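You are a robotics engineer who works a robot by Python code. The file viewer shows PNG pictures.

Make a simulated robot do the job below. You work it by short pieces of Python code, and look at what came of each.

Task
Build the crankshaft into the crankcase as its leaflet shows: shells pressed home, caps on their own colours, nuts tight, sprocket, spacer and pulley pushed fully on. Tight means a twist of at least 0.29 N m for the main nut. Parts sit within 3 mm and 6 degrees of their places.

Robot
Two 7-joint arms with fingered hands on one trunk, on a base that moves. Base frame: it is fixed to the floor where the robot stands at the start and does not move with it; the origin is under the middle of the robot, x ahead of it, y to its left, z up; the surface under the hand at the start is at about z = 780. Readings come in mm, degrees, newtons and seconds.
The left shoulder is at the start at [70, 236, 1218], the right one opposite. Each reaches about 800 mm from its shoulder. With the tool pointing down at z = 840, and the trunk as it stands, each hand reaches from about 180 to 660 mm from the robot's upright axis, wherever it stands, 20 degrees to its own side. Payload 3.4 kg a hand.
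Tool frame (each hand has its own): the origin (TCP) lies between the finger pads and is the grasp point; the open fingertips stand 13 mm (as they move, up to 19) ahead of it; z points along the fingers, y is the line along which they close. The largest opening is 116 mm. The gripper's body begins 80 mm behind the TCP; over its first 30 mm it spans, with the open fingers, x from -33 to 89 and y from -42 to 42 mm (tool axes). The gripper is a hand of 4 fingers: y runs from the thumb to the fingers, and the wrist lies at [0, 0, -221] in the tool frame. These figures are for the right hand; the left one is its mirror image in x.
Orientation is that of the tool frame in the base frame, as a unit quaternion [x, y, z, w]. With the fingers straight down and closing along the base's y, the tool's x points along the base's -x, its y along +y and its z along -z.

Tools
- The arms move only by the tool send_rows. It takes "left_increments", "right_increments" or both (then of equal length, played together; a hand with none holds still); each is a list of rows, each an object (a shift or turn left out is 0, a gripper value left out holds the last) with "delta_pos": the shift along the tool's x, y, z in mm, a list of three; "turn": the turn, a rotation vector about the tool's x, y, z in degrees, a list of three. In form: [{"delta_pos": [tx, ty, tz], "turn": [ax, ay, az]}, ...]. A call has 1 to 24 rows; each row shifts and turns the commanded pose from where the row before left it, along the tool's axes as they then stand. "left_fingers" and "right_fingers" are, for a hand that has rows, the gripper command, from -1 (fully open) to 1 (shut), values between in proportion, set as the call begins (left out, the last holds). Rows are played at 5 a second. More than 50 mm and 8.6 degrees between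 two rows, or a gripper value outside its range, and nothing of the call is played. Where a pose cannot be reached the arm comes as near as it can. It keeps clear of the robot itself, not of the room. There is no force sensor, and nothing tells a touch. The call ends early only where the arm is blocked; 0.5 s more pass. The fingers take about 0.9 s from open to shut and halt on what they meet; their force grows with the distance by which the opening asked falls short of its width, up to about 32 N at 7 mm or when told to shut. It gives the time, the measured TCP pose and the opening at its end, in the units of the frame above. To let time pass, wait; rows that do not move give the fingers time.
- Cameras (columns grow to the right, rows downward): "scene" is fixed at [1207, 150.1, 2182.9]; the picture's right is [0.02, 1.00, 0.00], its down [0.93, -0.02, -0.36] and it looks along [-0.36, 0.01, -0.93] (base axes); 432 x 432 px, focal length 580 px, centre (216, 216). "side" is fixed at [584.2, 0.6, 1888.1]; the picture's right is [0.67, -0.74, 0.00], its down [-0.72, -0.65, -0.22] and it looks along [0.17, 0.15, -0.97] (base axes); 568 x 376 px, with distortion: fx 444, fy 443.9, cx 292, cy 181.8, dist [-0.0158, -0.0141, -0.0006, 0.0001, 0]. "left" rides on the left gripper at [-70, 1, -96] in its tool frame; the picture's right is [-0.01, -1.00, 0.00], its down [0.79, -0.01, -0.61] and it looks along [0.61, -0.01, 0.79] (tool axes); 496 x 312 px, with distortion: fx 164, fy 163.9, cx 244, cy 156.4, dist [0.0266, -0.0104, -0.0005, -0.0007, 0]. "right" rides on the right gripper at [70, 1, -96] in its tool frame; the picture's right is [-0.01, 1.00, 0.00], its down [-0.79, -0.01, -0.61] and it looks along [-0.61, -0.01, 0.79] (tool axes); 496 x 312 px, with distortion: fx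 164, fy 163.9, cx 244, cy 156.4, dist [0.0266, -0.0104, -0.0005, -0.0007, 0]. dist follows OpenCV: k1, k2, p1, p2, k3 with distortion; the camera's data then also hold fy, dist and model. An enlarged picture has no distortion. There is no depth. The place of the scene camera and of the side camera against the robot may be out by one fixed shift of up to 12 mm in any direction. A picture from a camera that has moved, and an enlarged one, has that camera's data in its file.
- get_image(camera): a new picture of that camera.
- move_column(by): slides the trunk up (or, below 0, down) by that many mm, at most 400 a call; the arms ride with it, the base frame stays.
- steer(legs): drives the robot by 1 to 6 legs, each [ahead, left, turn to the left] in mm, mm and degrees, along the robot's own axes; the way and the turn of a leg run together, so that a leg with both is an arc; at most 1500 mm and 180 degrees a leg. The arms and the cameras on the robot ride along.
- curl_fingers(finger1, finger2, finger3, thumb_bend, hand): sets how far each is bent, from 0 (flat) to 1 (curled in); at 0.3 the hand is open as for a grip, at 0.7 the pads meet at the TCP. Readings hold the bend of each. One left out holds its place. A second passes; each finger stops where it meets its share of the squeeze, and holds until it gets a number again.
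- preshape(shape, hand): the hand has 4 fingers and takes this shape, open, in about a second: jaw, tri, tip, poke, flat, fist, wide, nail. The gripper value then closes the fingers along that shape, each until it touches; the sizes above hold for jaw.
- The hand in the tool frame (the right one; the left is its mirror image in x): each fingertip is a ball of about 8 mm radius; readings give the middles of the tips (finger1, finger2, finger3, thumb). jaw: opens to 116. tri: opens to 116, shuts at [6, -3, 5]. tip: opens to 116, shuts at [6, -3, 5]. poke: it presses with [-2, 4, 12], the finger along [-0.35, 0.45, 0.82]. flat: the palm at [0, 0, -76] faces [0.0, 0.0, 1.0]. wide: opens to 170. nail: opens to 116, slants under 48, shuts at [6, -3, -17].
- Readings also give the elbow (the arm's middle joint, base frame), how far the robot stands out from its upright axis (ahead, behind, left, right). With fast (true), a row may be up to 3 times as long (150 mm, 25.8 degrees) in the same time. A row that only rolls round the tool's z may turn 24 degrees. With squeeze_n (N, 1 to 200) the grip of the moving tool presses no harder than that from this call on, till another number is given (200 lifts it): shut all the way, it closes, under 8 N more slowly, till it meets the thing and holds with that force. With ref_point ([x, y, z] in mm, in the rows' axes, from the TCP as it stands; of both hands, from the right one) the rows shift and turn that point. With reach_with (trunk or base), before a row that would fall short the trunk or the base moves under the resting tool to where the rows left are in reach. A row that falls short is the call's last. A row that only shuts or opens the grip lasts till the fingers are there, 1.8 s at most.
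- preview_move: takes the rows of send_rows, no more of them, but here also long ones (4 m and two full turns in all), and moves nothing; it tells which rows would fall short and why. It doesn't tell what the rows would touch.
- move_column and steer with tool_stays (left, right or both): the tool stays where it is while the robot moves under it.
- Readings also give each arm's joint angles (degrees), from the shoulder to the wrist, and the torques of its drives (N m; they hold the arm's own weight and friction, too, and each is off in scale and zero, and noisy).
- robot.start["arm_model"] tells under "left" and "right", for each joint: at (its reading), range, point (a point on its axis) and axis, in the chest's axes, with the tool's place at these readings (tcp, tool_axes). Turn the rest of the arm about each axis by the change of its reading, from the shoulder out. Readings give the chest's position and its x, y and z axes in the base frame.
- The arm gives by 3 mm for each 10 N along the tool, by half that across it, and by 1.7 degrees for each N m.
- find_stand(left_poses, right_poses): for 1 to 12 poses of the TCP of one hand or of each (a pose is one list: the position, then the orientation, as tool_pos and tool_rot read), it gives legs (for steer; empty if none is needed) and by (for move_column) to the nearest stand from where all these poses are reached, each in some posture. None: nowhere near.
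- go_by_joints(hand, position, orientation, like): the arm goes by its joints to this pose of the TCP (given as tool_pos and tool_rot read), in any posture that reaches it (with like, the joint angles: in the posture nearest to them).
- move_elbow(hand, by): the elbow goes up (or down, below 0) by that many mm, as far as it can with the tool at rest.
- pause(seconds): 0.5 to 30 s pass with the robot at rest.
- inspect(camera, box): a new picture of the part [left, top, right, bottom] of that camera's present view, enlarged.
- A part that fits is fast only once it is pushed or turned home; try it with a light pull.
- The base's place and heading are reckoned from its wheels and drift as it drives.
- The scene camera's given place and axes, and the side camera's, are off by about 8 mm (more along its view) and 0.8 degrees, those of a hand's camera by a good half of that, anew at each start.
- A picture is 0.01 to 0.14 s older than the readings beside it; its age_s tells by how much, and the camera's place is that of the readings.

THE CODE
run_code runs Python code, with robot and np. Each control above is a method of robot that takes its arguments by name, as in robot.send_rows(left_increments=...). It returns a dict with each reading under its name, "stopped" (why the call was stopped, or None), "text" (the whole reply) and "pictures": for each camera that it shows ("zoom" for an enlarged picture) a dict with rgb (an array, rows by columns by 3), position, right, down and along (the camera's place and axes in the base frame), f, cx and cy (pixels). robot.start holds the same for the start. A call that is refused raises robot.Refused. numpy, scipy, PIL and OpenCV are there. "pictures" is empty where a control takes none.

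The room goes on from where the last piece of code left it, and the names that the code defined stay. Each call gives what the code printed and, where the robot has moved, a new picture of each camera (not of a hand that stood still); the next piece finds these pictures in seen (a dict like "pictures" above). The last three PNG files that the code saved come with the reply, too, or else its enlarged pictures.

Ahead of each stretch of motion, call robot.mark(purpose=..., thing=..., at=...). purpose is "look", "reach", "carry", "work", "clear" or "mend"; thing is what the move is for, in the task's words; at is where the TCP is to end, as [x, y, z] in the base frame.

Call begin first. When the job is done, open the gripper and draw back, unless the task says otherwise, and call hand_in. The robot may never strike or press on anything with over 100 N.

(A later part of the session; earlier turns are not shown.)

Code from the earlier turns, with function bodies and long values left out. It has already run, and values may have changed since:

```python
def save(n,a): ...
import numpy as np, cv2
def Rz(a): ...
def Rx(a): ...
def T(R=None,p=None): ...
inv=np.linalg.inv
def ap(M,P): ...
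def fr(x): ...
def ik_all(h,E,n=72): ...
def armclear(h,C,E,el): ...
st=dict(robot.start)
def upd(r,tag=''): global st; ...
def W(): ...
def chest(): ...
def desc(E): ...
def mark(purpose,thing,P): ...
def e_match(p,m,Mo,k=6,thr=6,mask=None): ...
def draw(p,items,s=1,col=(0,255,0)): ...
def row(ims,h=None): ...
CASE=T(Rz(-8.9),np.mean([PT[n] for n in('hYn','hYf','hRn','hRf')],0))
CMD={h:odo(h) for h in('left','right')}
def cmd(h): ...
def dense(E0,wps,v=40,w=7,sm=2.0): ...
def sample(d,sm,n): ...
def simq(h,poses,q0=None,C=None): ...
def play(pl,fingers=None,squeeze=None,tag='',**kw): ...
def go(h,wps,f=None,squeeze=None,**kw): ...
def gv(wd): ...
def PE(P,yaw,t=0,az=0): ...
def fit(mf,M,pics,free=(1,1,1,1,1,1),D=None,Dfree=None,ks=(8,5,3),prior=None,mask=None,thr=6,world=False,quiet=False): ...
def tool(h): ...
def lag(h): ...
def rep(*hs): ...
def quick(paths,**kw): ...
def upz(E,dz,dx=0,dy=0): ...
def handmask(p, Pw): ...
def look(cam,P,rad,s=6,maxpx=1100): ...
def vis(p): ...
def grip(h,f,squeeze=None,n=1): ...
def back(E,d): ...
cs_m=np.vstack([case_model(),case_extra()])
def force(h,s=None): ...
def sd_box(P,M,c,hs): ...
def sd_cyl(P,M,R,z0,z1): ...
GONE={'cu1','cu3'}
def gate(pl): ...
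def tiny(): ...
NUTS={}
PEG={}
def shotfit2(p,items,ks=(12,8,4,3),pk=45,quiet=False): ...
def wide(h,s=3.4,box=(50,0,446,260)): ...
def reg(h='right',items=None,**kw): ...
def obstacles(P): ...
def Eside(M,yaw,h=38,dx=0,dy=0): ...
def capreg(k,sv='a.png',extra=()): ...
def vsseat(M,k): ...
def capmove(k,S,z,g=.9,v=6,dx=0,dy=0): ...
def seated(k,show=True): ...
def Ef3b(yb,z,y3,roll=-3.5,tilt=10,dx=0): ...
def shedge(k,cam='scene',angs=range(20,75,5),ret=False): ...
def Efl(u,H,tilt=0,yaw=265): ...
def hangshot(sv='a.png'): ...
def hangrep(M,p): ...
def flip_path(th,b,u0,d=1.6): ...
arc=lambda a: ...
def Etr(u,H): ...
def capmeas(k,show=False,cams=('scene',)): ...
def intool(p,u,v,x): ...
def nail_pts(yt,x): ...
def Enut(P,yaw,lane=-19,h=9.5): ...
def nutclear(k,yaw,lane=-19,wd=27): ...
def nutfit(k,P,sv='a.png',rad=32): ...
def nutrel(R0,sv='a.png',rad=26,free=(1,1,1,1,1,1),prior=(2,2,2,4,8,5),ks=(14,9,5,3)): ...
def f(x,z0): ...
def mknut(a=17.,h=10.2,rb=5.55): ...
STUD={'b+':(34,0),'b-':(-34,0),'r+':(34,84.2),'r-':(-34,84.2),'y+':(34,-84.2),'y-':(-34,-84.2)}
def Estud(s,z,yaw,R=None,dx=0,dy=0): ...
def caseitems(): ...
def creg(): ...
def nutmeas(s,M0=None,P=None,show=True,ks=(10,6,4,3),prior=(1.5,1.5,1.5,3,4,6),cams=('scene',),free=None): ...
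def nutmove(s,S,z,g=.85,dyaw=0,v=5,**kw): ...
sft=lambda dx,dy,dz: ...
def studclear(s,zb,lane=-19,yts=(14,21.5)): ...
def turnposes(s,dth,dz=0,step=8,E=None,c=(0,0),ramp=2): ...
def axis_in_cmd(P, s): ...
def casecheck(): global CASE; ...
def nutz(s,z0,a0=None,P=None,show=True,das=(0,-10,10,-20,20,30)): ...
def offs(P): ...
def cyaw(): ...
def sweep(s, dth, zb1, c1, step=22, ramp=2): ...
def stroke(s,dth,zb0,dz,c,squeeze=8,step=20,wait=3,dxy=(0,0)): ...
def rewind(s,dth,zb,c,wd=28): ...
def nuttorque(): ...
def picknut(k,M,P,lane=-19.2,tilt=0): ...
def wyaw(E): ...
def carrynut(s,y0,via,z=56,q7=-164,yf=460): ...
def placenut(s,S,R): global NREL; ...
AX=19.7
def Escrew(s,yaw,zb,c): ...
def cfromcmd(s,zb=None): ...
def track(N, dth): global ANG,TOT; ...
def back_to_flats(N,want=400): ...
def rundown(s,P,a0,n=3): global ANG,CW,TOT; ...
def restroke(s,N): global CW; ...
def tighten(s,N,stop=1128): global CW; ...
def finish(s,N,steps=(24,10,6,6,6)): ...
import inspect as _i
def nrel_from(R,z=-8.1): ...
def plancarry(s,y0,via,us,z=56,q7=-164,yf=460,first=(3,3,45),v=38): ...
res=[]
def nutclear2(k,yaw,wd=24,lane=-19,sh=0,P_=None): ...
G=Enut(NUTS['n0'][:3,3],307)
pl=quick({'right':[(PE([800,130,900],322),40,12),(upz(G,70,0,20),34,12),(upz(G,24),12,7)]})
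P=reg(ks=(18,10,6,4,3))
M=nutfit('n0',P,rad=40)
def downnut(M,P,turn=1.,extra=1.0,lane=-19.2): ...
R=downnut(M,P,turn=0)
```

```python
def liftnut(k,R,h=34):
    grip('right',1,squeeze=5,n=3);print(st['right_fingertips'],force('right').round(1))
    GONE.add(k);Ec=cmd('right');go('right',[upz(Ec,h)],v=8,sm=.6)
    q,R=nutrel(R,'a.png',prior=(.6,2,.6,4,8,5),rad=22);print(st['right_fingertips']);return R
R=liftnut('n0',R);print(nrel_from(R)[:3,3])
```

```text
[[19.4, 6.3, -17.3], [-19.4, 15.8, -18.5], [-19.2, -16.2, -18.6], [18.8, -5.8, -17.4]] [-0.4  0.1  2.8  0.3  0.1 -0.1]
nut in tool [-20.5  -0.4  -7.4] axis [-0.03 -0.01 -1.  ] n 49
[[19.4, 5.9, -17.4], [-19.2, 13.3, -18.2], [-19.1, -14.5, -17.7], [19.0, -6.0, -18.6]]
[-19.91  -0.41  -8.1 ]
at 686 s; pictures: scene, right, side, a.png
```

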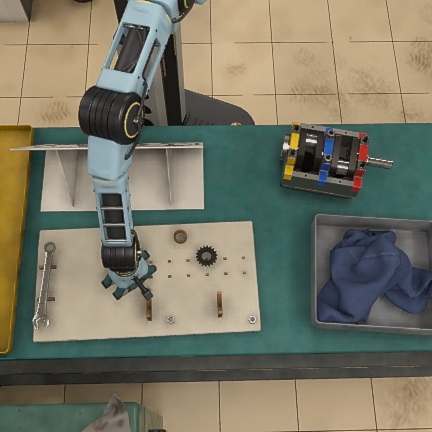

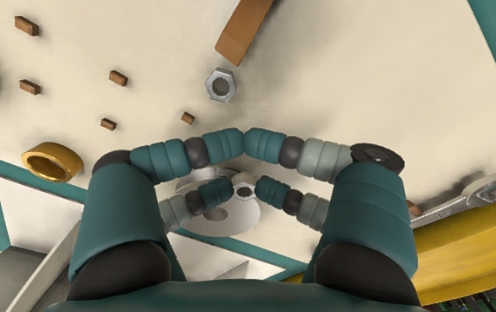

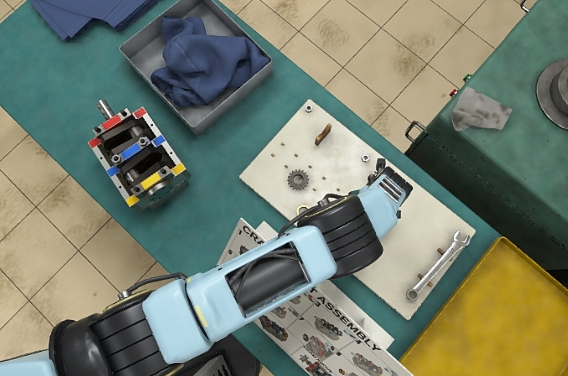

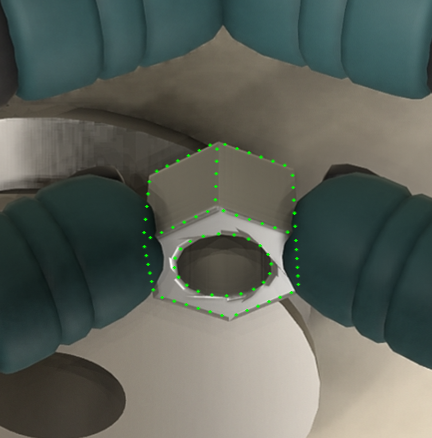

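```python
NREL=nrel_from(R,-8.5);rep('right')
for s in('y-','y+'):
  for via,us,first in[([[822,60,850],[800,170,885],[735,280,965],[630,360,1000]],[.12,.35,.6,.82],(0,5,12)),
                    ([[825,70,850],[805,190,870],[745,310,950],[630,375,1000]],[.12,.35,.6,.82],(0,5,10))]:
    pl,ok=plancarry(s,307,via,us,first=first,yf=460,v=32)
    sq=simq('right',pl['right']);print([tuple(np.round(x[0][:3]).astype(int).tolist()) for x in sq][::2])
E=Estud('y-',46,470);s=ik_all('right',inv(chest())@E,36)
for r_ in s:
    if r_[5]>0 and r_[9]>-200: print(np.round(r_[:7]).astype(int),np.round(ap(chest(),r_[7:])),round(armclear('right',chest(),E,r_[7:])))
```

```text
right [832.59 -13.48 813.65] yaw 307.4 tilt 0.3 az -36 w 3.5 q [   3   88  -81   61  -24   29 -128] elbow [ 659.   -1. 1288.] leaf 182 lag [-1.05 -2.69 -0.4  -0.28  0.08 -0.4 ] t 686.0 cz 1321.4
yaw 470 26 rows leaf 124 err 0.0 q7 [-126, -121, -118, -121, -127, -134, -142, -148, -156, -159, -161, -163, -163] q6 [29, 29, 31, 38, 46, 54, 64, 73, 84, 89, 92, 95, 93] [  31.   52.  -55.  121. -126.   93. -164.] [ 633.  123. 1170.]
 sweep leaf 61 err 0.0 [  -2.   16.  -13.  122. -164.  115.  115.] [ 473.   85. 1055.]
[(3, 89, -81), (6, 94, -78), (7, 97, -70), (9, 97, -63), (12, 96, -57), (16, 96, -51), (19, 92, -45), (22, 86, -41), (27, 76, -40), (30, 68, -44), (31, 60, -49), (33, 53, -54), (32, 52, -55)]
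yaw 471 26 rows leaf 134 err 0.0 q7 [-126, -119, -115, -120, -127, -134, -143, -150, -156, -159, -161, -163, -163] q6 [29, 29, 33, 41, 49, 58, 68, 76, 84, 87, 90, 92, 90] [  36.   54.  -60.  121. -124.   90. -164.] [ 640.  127. 1182.]
 sweep leaf 61 err 0.0 [  -2.   16.  -13.  122. -164.  115.  113.] [ 474.   85. 1055.]
[(3, 89, -81), (6, 94, -77), (8, 95, -69), (12, 92, -62), (17, 90, -57), (21, 88, -53), (27, 83, -49), (30, 80, -48), (35, 74, -47), (36, 68, -50), (37, 62, -54), (37, 55, -59), (36, 54, -60)]
yaw 460 24 rows leaf 145 err 0.0 q7 [-126, -120, -116, -118, -123, -129, -136, -142, -148, -156, -163, -163] q6 [29, 29, 31, 38, 45, 54, 64, 73, 83, 87, 89, 87] [  28.   62.  -50.  118. -120.   87. -164.] [ 651.   90. 1199.]
 sweep leaf 62 err 0.0 [  -3.   15.   -1.  119. -164.  115.  112.] [ 475.   82. 1056.]
[(3, 89, -81), (6, 94, -78), (7, 97, -70), (9, 97, -63), (12, 96, -56), (15, 96, -51), (19, 92, -45), (22, 86, -41), (27, 76, -40), (29, 69, -44), (30, 63, -48), (29, 62, -50)]
yaw 461 24 rows leaf 153 err 0.0 q7 [-126, -119, -114, -117, -123, -129, -137, -143, -149, -156, -163, -163] q6 [29, 29, 33, 41, 49, 58, 68, 76, 84, 86, 86, 85] [  33.   64.  -56.  118. -118.   85. -164.] [ 656.   93. 1210.]
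 sweep leaf 63 err 0.0 [  -1.   31.   -9.  119. -148.  109.  125.] [ 540.   64. 1084.]
[(3, 89, -81), (6, 94, -77), (8, 95, -69), (12, 92, -62), (16, 90, -57), (21, 88, -53), (26, 83, -49), (30, 80, -47), (35, 74, -47), (35, 69, -50), (35, 65, -54), (34, 64, -56)]
[ 110   39 -146  120  -98   46 -146] [ 633.  236. 1374.] 243
[ 102   46 -136  120 -102   54 -147] [ 649.  215. 1344.] 243
[  92   52 -124  120 -107   62 -150] [ 660.  194. 1310.] 231
[  78   56 -108  120 -111   69 -153] [ 663.  173. 1275.] 207
[  62   58  -90  120 -116   77 -156] [ 659.  154. 1239.] 180
[  45   56  -72  120 -121   84 -160] [ 649.  137. 1204.] 151
[  31   52  -57  120 -126   91 -165] [ 632.  122. 1170.] 122
[  21   47  -44  120 -132   97 -170] [ 609.  110. 1139.] 92
at 686 s; pictures: none, as the robot has not moved
```

```python
s='y-';mark('carry','main nut',Estud(s,40,471)[:3,3])
pl,ok=plancarry(s,307,[[825,70,850],[805,190,870],[745,310,950],[630,375,1000]],[.12,.35,.6,.82],first=(0,5,10),yf=455,v=35,z=62,q7=-152);assert ok
play(pl,fast=True);rep('right');print(st['right_fingertips'])
for dz in(60,100,130):
    E=cmd('right');sl=ik_all('right',inv(chest())@E,360);q0=np.array(st['right_joint angles']);sl=sl[(sl[:,5]>0)&(np.abs(sl[:,:7]-q0).max(1)<90)]
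    ez=ap(chest(),sl[:,7:])[:,2];r_=sl[np.abs(ez-st['right_elbow'][2]-dz).argmin()]
    ps=[PE(ap(CASE,[*STUD[s],45]),wyaw(E)+12-d)@T(None,-NREL[:3,3]) for d in np.arange(0,325,15)];s2=simq('right',ps,r_[:7])
    print(dz,np.round(r_[:7]),' sweep leaf',round(min(x[3] for x in s2)),np.round(s2[-1][0]),np.round(s2[-1][1]))
tiny()
```

```text
yaw 459 24 rows leaf 135 err 0.0 q7 [-126, -118, -113, -118, -124, -132, -140, -145, -149, -150, -151, -151] q6 [29, 29, 34, 43, 52, 63, 73, 81, 87, 91, 93, 91] [  36.   53.  -60.  121. -123.   92. -152.] [ 639.  130. 1182.]
 sweep leaf 61 err 0.0 [  -2.   16.  -14.  121. -163.  115.  126.] [ 475.   87. 1055.]
right [470.57 385.97 953.02] yaw 99.3 tilt 0.3 az -23 w 2.9 q [  37   54  -61  122 -124   91 -151] elbow [ 637.  129. 1186.] leaf 138 lag [ 3.3  -0.28  0.57  0.17 -0.27 -0.03] t 691.9 cz 1325.0
[[19.4, 5.9, -17.4], [-19.2, 13.3, -18.2], [-19.1, -14.5, -17.7], [19.0, -6.0, -18.6]]
60 [  62.   58.  -88.  121. -115.   79. -146.]  sweep leaf 132 [  30.   56.  -57.  121. -126.   88.  148.] [ 638.  109. 1184.]
100 [  80.   57. -108.  121. -109.   70. -142.]  sweep leaf 172 [  55.   61.  -85.  121. -118.   78.  155.] [ 659.  134. 1236.]
130 [  92.   54. -121.  121. -106.   64. -140.]  sweep leaf 191 [  68.   60.  -99.  121. -115.   72.  158.] [ 665.  149. 1262.]
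at 692 s; pictures: scene, right, side, z.png
```

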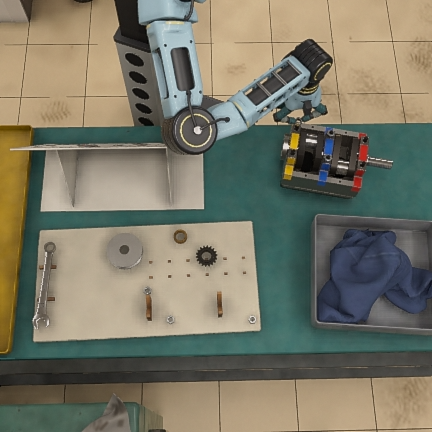

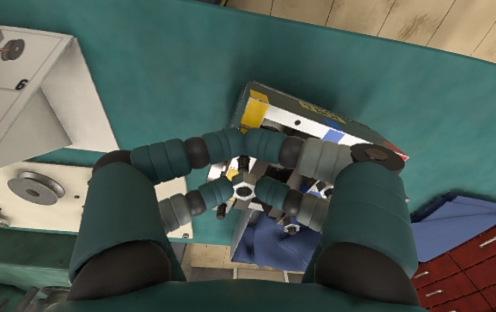

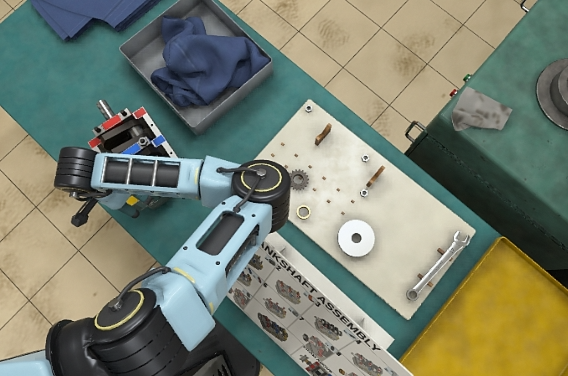

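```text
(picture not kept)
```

```python
r=upd(robot.move_elbow(hand='right',by=85),'elbow');print(r.get('stopped'));rep('right');print(st['right_fingertips'])
S,R,P=nutmeas(s)
```

```text
None
right [470.89 386.22 953.74] yaw 99.5 tilt 0.2 az 76 w 2.9 q [  75   57 -103  122 -112   73 -142] elbow [ 662.  169. 1276.] leaf 212 lag [ 2.94 -0.08 -0.16 -0.16 -0.07 -0.21] t 693.5 cz 1326.5
[[19.4, 5.9, -17.4], [-19.2, 13.3, -18.2], [-19.1, -14.5, -17.7], [19.0, -6.0, -18.6]]
nut vs stud [-2.34 -0.1  62.7 ] axis [1.7 0.8] ang 113.9 | in tool [-19.   -0.3  -8.6] [-1.9  0.3] [61, 51] F [ 0.4   0.47  0.42  0.08 -0.07  0.01] q7 -142.1
at 693 s; pictures: scene, side, a.png
```

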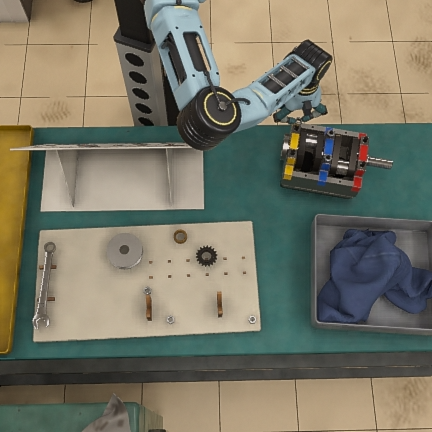

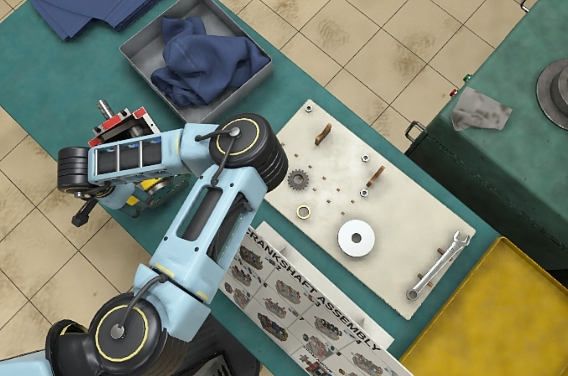

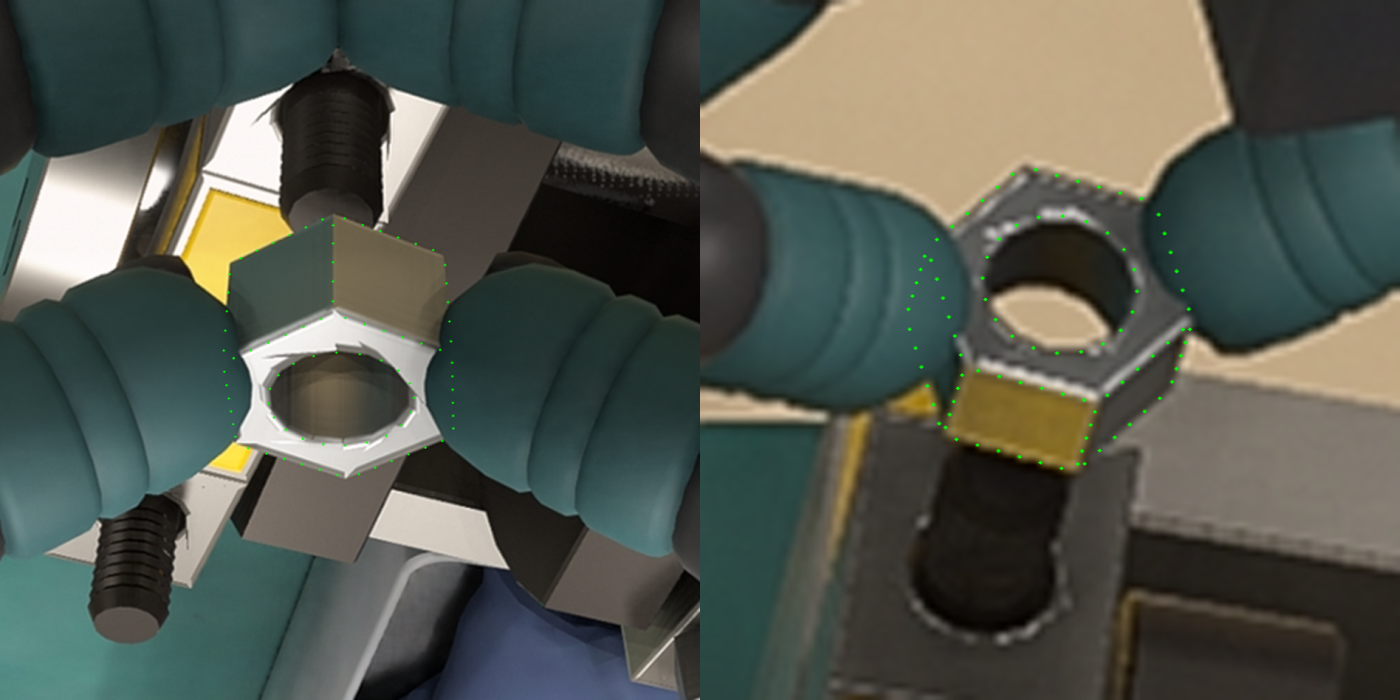

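```python
S,R,P=placenut(s,S,R)
```

```text
nut vs stud [-1.01  0.64 52.39] axis [1.7 1. ] ang 113.7 | in tool [-19.2  -0.3  -8.5] [-1.9  0.4] [62, 48] F [ 0.4   0.96  1.59  0.17 -0.1  -0.01] q7 -142.5
nut vs stud [ 0.21 -0.09 45.67] axis [3.7 1.7] ang 113.9 | in tool [-18.8  -0.2  -8.4] [-4.1  0.3] [62, 49] F [ 0.36  0.51  0.85  0.1  -0.15  0.09] q7 -142.7
nut vs stud [-0.21 -0.12 40.06] axis [1.3 0.3] ang 112.6 | in tool [-18.5   0.   -8.6] [-1.5 -0. ] [63, 45] F [-1.17  0.43  3.12  0.29 -0.12  0.07] q7 -142.7
at 697 s; pictures: scene, right, side, a.png
```

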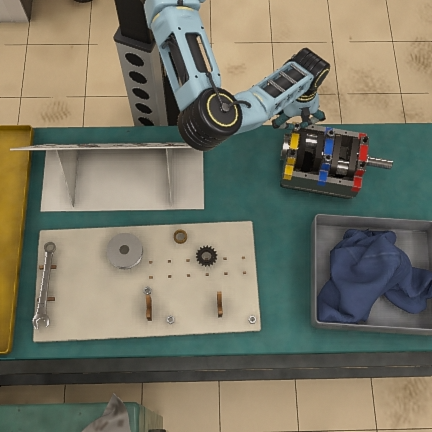

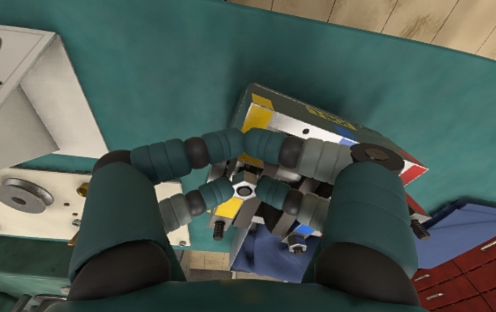

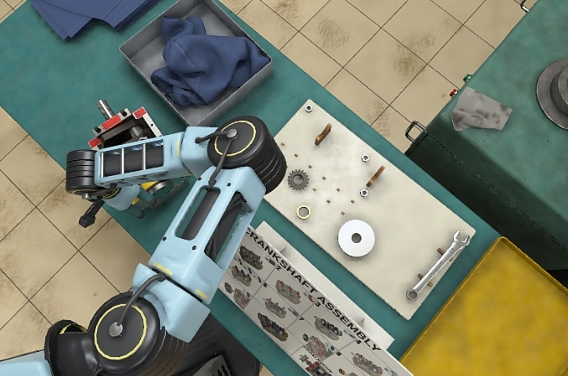

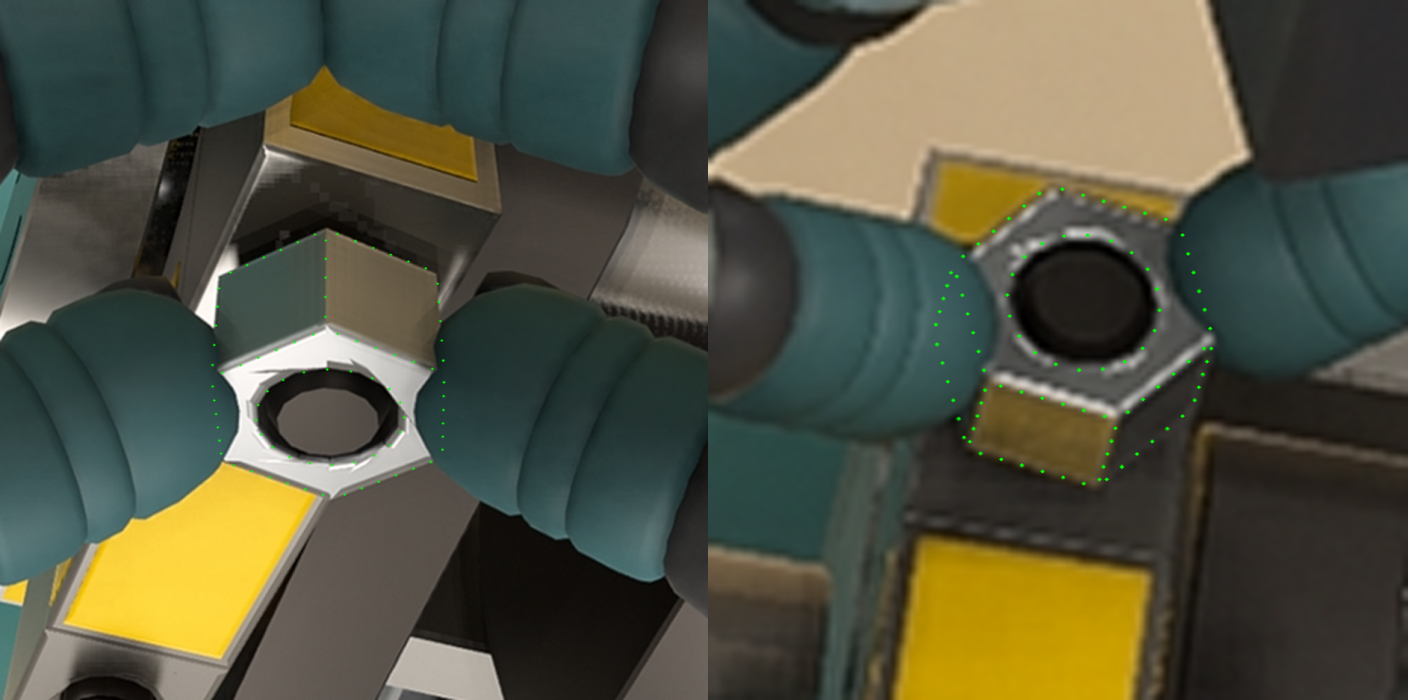

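```python
N=rundown(s,P,112.6,n=1);rep('right')
```

```text
c [ 2.8 -0.   0. ]
nut z 39.10 ang 47.7 vs hand 3.2 (hand 164.5) n 59 24 tip shift [-0.  -0.3] | ball z [49.  48.9] | axis in tool [-18.6   0.2] F [-2.71 -1.57 -1.87 -0.26  0.2  -0.01] q7 157.2 t7 0.06
   total 305  expected z 39.03
right [484.62 371.62 930.9 ] yaw 152.7 tilt 0.1 az -49 w 2.7 q [  47   60  -77  121 -121   80  157] elbow [ 653.  127. 1217.] leaf 157 lag [ 0.81  1.62 -1.57  0.14  0.06 -0.1 ] t 702.0 cz 1326.8
at 702 s; pictures: scene, right, side, 5143_zoom.png, 5144_zoom.png, 5145_zoom.png
```

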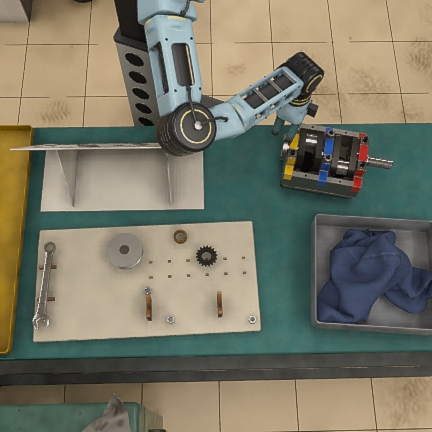

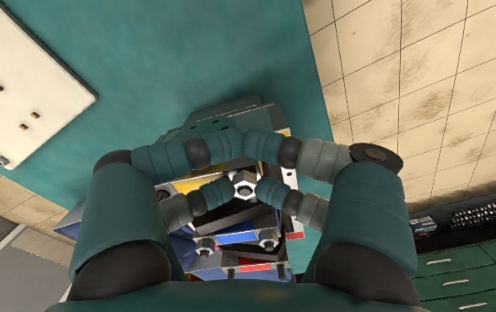

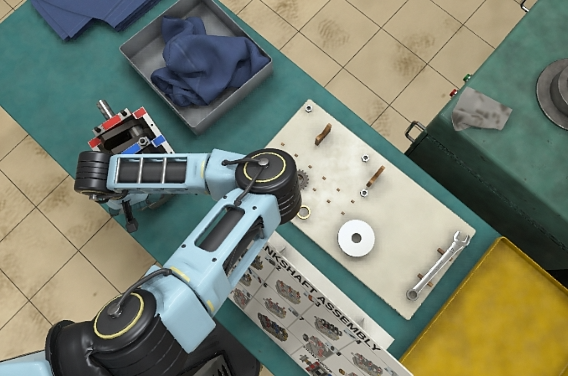

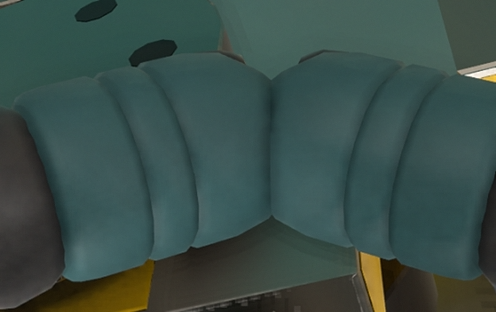

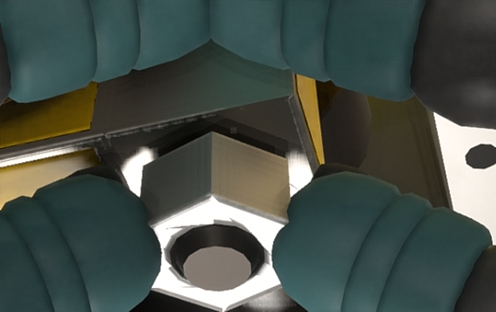

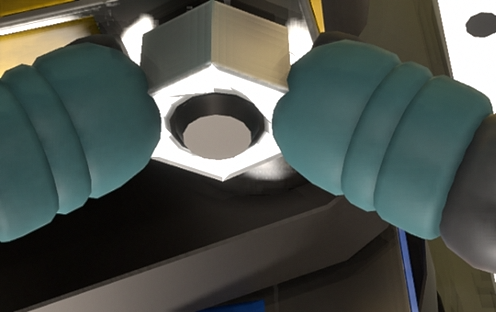

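```python
N=restroke(s,N);rep('right');N=restroke(s,N);rep('right')
```

```text
nut z 39.10 ang 47.6 vs hand -0.1 (hand 107.7) n 80 24 tip shift [ 0.5 -0.3] | ball z [46.5 48. ] | axis in tool [-18.1  -0.6] F [-0.05  0.74 -1.07  0.32  0.07 -0.06] q7 -139.3 t7 0.02
nut z 37.83 ang 46.5 vs hand 3.2 (hand 163.4) n 53 23 tip shift [ 0.1 -0.2] | ball z [46.7 46.3] | axis in tool [-18.9   0.1] F [ 0.13 -0.29  0.65  0.37  0.11  0.11] q7 158.2 t7 0.19
   total 606  expected z 37.77
right [483.99 371.77 928.62] yaw 151.6 tilt 0.2 az -59 w 3.8 q [  46   60  -76  121 -121   80  158] elbow [ 653.  128. 1217.] leaf 156 lag [ 0.8   1.72  0.09  0.19  0.11 -0.13] t 714.0 cz 1325.2
nut z 37.80 ang 46.8 vs hand 0.3 (hand 106.5) n 71 23 tip shift [ 0.4 -0.3] | ball z [47.  46.2] | axis in tool [-17.6   0.7] F [-0.76 -1.31 -2.13 -0.07  0.19 -0.03] q7 -138.2 t7 0.05
nut z 36.74 ang 38.6 vs hand -5.0 (hand 163.6) n 50 22 tip shift [ 0.2 -0.4] | ball z [44.6 44.7] | axis in tool [-18.8  -0.4] F [-1.61 -0.65 -1.8   0.19  0.15  0.08] q7 158.0 t7 0.16
   total 914  expected z 36.49
right [484.3  371.94 927.69] yaw 151.8 tilt 0.2 az -43 w 2.4 q [  46   60  -76  121 -122   80  158] elbow [ 654.  126. 1215.] leaf 154 lag [ 0.62  0.97  0.19  0.21  0.06 -0.37] t 724.0 cz 1324.3
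at 724 s; pictures: scene, side, a.png
```

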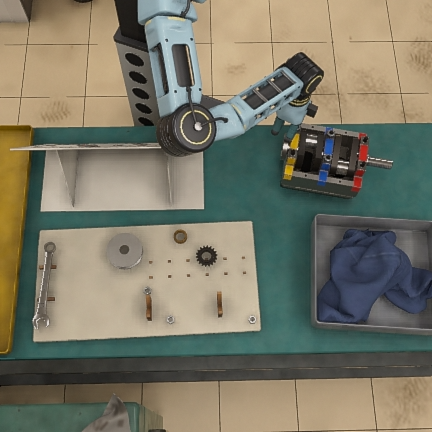

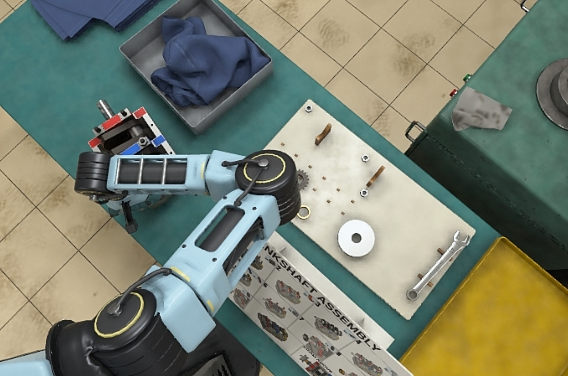

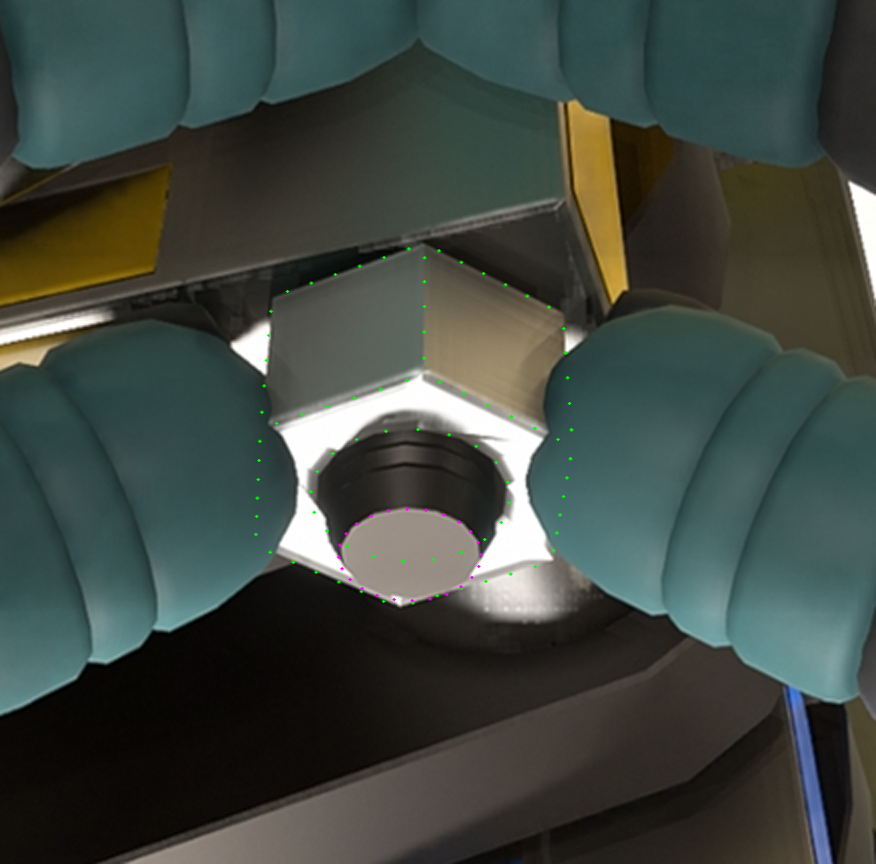

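```python
N=tighten(s,N);casecheck();rep('right')
```

```text
STOPPED: stopped in row 13 (right hand): the arm was blocked; the commanded pose is now the measured one
clock: 728.5
left_tool_pos: [31.3, 573.6, 1205.4]
left_tool_rot: [-0.566, 0.824, 0.0, 0.0]
left_grip_width: 115.9
left_shape: jaw
left_bend: [0.3, 0.3, 0.3, 0.3]
left_fingertips: [[-18.8, 66.0, 5.3], [19.2, 65.8, 5.2], [18.7, -65.3, 4.8], [-19.5, -66.0, 4.9]]
left_joint angles: [65.9, 67.4, -43.5, 122.5, 95.4, -115.0, 142.7]
left_joint torques: [7.42, 3.8, 4.12, -0.12, 0.11, 0.13, 0.01]
left_elbow: [-223.3, 469.9, 1294.5]
right_tool_pos: [502.2, 385.0, 929.7]
right_tool_rot: [0.903, 0.43, -0.004
nut z 37.70 ang 49.7 vs hand 17.7 (hand -28.0) n 15 1 tip shift [0. 0.] | ball z [46.8 44.5] | axis in tool [ -0.9 -15.7] F [ 2.09 -3.68 -0.64 -0.24  0.28 -1.18] q7 -12.5 t7 -1.11
Traceback (most recent call last):
  File "code320", line 1, in <module>
    N=tighten(s,N);casecheck();rep('right')
  File "code289", line 4, in tighten
    d=N['ax']-[-18.9,-.3];assert np.abs(d).max()<3.2,d
                                 ^^^^^^^^^^^^^^^^^^^
AssertionError: [ 17.97 -15.41]
at 729 s; pictures: scene, right, side, 5216_zoom.png, 5217_zoom.png, 5218_zoom.png
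```

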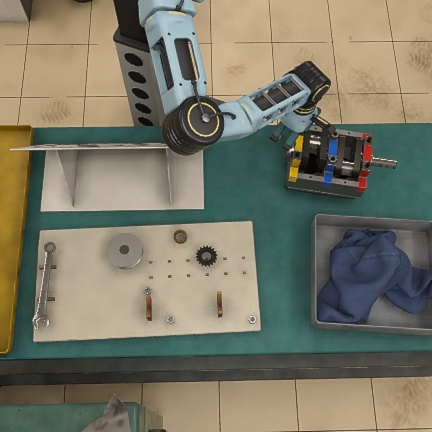

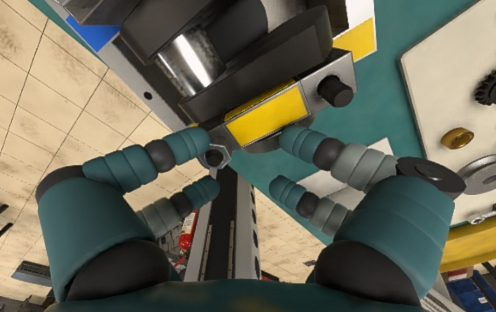

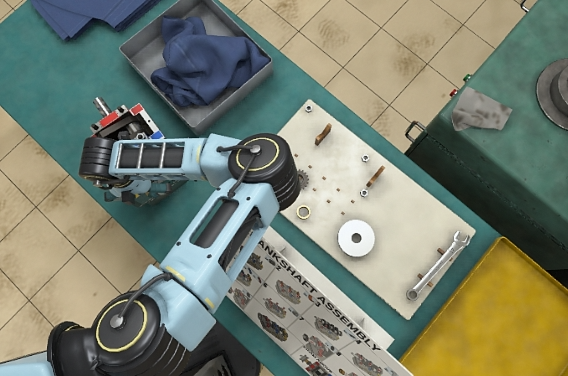

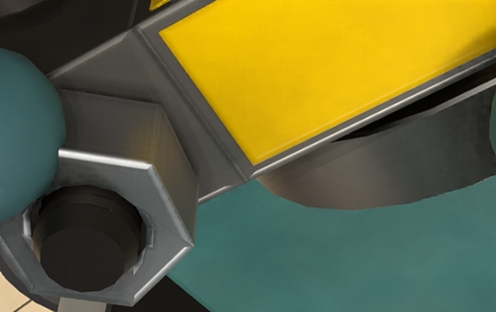

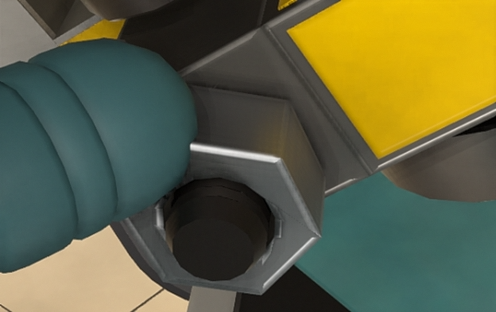

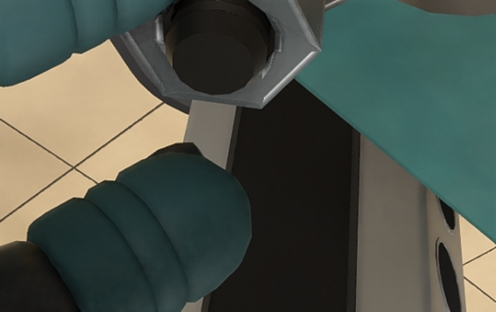

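```python
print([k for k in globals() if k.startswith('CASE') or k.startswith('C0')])
print(st['text'][:1800]);print(force('right').round(2));print(desc(tool('right')),desc(cmd('right')))
pts=ap(CASE,[[-75,-94,0],[75,-94,0],[-75,94,0],[75,94,0],[0,84,50],[0,-84,50],[0,170,0]]);fx=[look(c,pts,30) for c in('scene','side')]
save('a.png',row([draw(f,[(cs_m,CASE)]) for f in fx],900))
```

```text
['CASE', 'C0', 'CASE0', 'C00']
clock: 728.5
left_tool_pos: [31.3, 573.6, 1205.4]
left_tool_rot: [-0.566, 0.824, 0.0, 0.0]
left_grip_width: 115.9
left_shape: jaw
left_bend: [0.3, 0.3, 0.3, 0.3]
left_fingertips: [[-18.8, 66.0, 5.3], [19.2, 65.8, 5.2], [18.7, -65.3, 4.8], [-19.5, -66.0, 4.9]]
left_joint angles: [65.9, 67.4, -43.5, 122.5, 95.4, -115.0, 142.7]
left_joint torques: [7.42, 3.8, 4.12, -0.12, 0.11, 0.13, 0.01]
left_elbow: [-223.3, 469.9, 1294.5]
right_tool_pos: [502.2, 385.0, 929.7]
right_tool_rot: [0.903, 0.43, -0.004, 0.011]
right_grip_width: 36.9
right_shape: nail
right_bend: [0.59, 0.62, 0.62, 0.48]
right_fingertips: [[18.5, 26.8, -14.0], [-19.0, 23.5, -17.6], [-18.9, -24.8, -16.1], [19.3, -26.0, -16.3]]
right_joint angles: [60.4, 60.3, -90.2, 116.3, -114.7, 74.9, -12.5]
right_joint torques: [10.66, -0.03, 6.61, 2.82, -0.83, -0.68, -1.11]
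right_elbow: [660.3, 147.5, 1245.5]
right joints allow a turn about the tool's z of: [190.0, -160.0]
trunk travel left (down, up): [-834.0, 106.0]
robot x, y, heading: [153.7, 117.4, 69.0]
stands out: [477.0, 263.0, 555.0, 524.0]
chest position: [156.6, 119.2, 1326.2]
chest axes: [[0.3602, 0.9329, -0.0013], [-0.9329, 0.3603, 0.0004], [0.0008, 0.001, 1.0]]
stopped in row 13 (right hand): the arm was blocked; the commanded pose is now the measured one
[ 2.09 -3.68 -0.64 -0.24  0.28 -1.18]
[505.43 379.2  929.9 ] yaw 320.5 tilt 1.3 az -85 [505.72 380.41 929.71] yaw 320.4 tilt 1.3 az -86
at 729 s; pictures: none, as the robot has not moved
```

```python
Cb=CASE.copy()
for nm in('C0','CASE0','C00'): c_=globals()[nm];print(nm,c_[:3,3].round(1),np.degrees(np.arctan2(c_[1,0],c_[0,0])).round(1))
res=[]
for dx in(5,15,25):
  for dy in(5,15):
    for da in(0,4,8):
        C_=T(None,[dx,dy,0])@Cb@T(Rz(da));C_=fit(cs_m,C_,fx,(1,1,0,0,0,1),ks=(24,14,8,4,3),mask=handmask,quiet=True)
        res.append((sum(len(e_match(f,cs_m,C_,2,5,None)[0]) for f in fx),C_))
res.sort(key=lambda x:-x[0])
for n,c_ in res[:5]: print(n,c_[:3,3].round(1),np.degrees(np.arctan2(c_[1,0],c_[0,0])).round(2))
CASE=res[0][1]
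save('a.png',row([draw(f,caseitems()) for f in fx],640))
```

```text
Traceback (most recent call last):
  File "code322", line 2, in <module>
    for nm in('C0','CASE0','C00'): c_=globals()[nm];print(nm,c_[:3,3].round(1),np.degrees(np.arctan2(c_[1,0],c_[0,0])).round(1))
                                                             ~~^^^^^^
KeyError: (slice(None, 3, None), 3)
at 729 s; pictures: none, as the robot has not moved
```

```python
for nm in('C0','CASE0','C00'):
    c_=globals()[nm]
    if isinstance(c_,np.ndarray): print(nm,c_[:3,3].round(1),np.degrees(np.arctan2(c_[1,0],c_[0,0])).round(1))
res=[]
for dx in(5,15,25):
  for dy in(5,15):
    for da in(0,4,8):
        C_=T(None,[dx,dy,0])@Cb@T(Rz(da));C_=fit(cs_m,C_,fx,(1,1,0,0,0,1),ks=(24,14,8,4,3),mask=handmask,quiet=True)
        res.append((sum(len(e_match(f,cs_m,C_,2,5,None)[0]) for f in fx),C_))
res.sort(key=lambda x:-x[0])
for n,c_ in res[:5]: print(n,c_[:3,3].round(1),np.degrees(np.arctan2(c_[1,0],c_[0,0])).round(2))
CASE=res[0][1]
save('a.png',row([draw(f,caseitems()) for f in fx],640))
```

```text
CASE0 [547.9 461.3 900.1] -9.1
C00 [547.9 461.3 900.1] -9.1
389 [546.9 474.9 900.1] -10.27
308 [549.2 478.9 900.1] -13.9
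282 [548.9 472.6 900.1] -8.53
273 [555.1 479.7 900.1] -9.67
267 [572.1 474.9 900.1] -11.52
at 729 s; pictures: a.png
```

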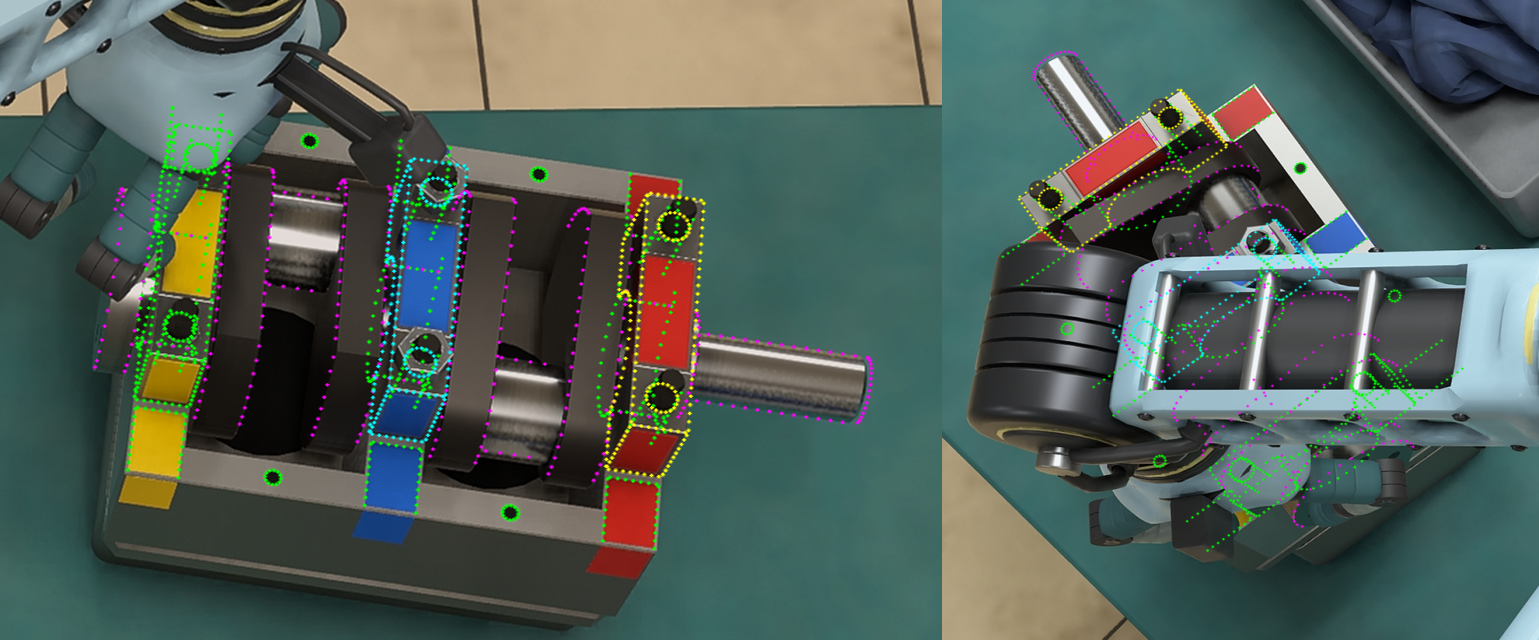

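```python
P=wide('right');shotfit2(P,caseitems(),pk=0,ks=(24,14,8,4,3));E=vis(P);print(desc(E),desc(tool('right')))
print(ap(inv(CASE)@E,np.array(st['right_fingertips'])).round(1),STUD[s])
save('a.png',draw(P,caseitems()))
```

```text
shot [-0.59 -0.35  0.37 -0.29  0.38  0.29] 183 0.57 pegs [] []
[504.78 378.96 929.54] yaw 320.2 tilt 1.4 az -64 [505.43 379.2  929.9 ] yaw 320.5 tilt 1.3 az -85
[[   8.   -98.8   43.8]
 [ -13.5 -129.7   47.7]
 [ -55.4 -105.9   45.2]
 [ -37.6  -72.    45. ]] (-34, -84.2)
at 729 s; pictures: a.png
```

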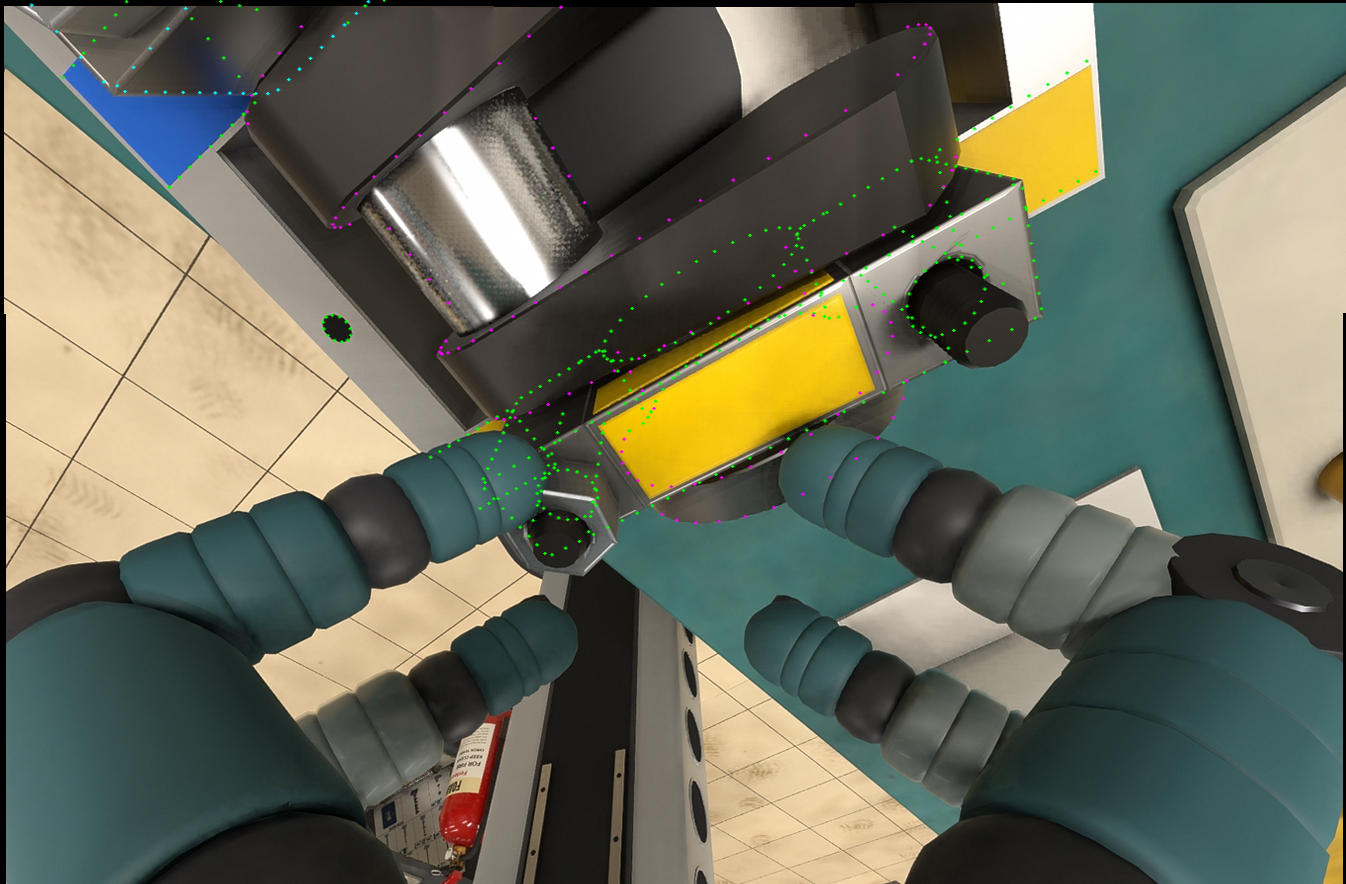

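```python
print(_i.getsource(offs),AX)
mark('mend','main nut',Estud(s,36,90)[:3,3])
Ec=cmd('right');CW=np.r_[offs(P)[:2],0];print(offs(P))
piv=lambda a,z: T(None,Ec[:3,3]+[0,0,z])@T(Rz(a))@T(None,-Ec[:3,3])@Ec
ps=[piv(-2,.5),piv(-3.5,2),piv(-4,6),piv(-4,12),piv(-2,17)]
CM=CMD['right'].copy();CMD['right']=inv(W())@ps[-1];y_=cyaw();dth=(98.6-y_)%360;print(y_,dth,cfromcmd(s))
E1=Escrew(s,98.6,61,CW);ps+=sample(dense(ps[-1],[Escrew(s,y_+dth*u,62,CW) for u in(.3,.55,.8)]+[E1],8,20),1.5,9);CMD['right']=CM
print([ap(inv(CASE)@e,[-19,0,-17.6]).round(0).tolist() for e in ps])
play({'right':ps},{'right':gv(28)},fast=True);rep('right');casecheck();N=nutz(s,36.7,a0=38.6)
```

```text
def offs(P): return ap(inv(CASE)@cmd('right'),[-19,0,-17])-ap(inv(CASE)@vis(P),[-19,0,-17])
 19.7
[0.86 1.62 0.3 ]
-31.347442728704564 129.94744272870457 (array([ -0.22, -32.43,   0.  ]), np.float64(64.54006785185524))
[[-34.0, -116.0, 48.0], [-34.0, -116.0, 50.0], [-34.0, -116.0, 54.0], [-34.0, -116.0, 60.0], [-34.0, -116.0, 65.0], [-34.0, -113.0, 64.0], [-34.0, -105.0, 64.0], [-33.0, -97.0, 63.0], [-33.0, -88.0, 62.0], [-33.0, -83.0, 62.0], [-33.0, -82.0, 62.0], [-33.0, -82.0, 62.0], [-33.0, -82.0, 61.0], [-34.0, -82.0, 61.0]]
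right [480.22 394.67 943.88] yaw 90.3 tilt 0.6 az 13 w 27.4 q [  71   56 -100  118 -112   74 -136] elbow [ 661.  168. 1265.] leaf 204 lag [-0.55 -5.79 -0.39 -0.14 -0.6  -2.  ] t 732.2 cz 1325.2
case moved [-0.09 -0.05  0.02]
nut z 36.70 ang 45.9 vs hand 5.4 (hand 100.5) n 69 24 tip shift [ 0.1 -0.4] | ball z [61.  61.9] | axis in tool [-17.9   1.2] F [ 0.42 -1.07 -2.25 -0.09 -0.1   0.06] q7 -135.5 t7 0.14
at 732 s; pictures: scene, right, side, a.png
```

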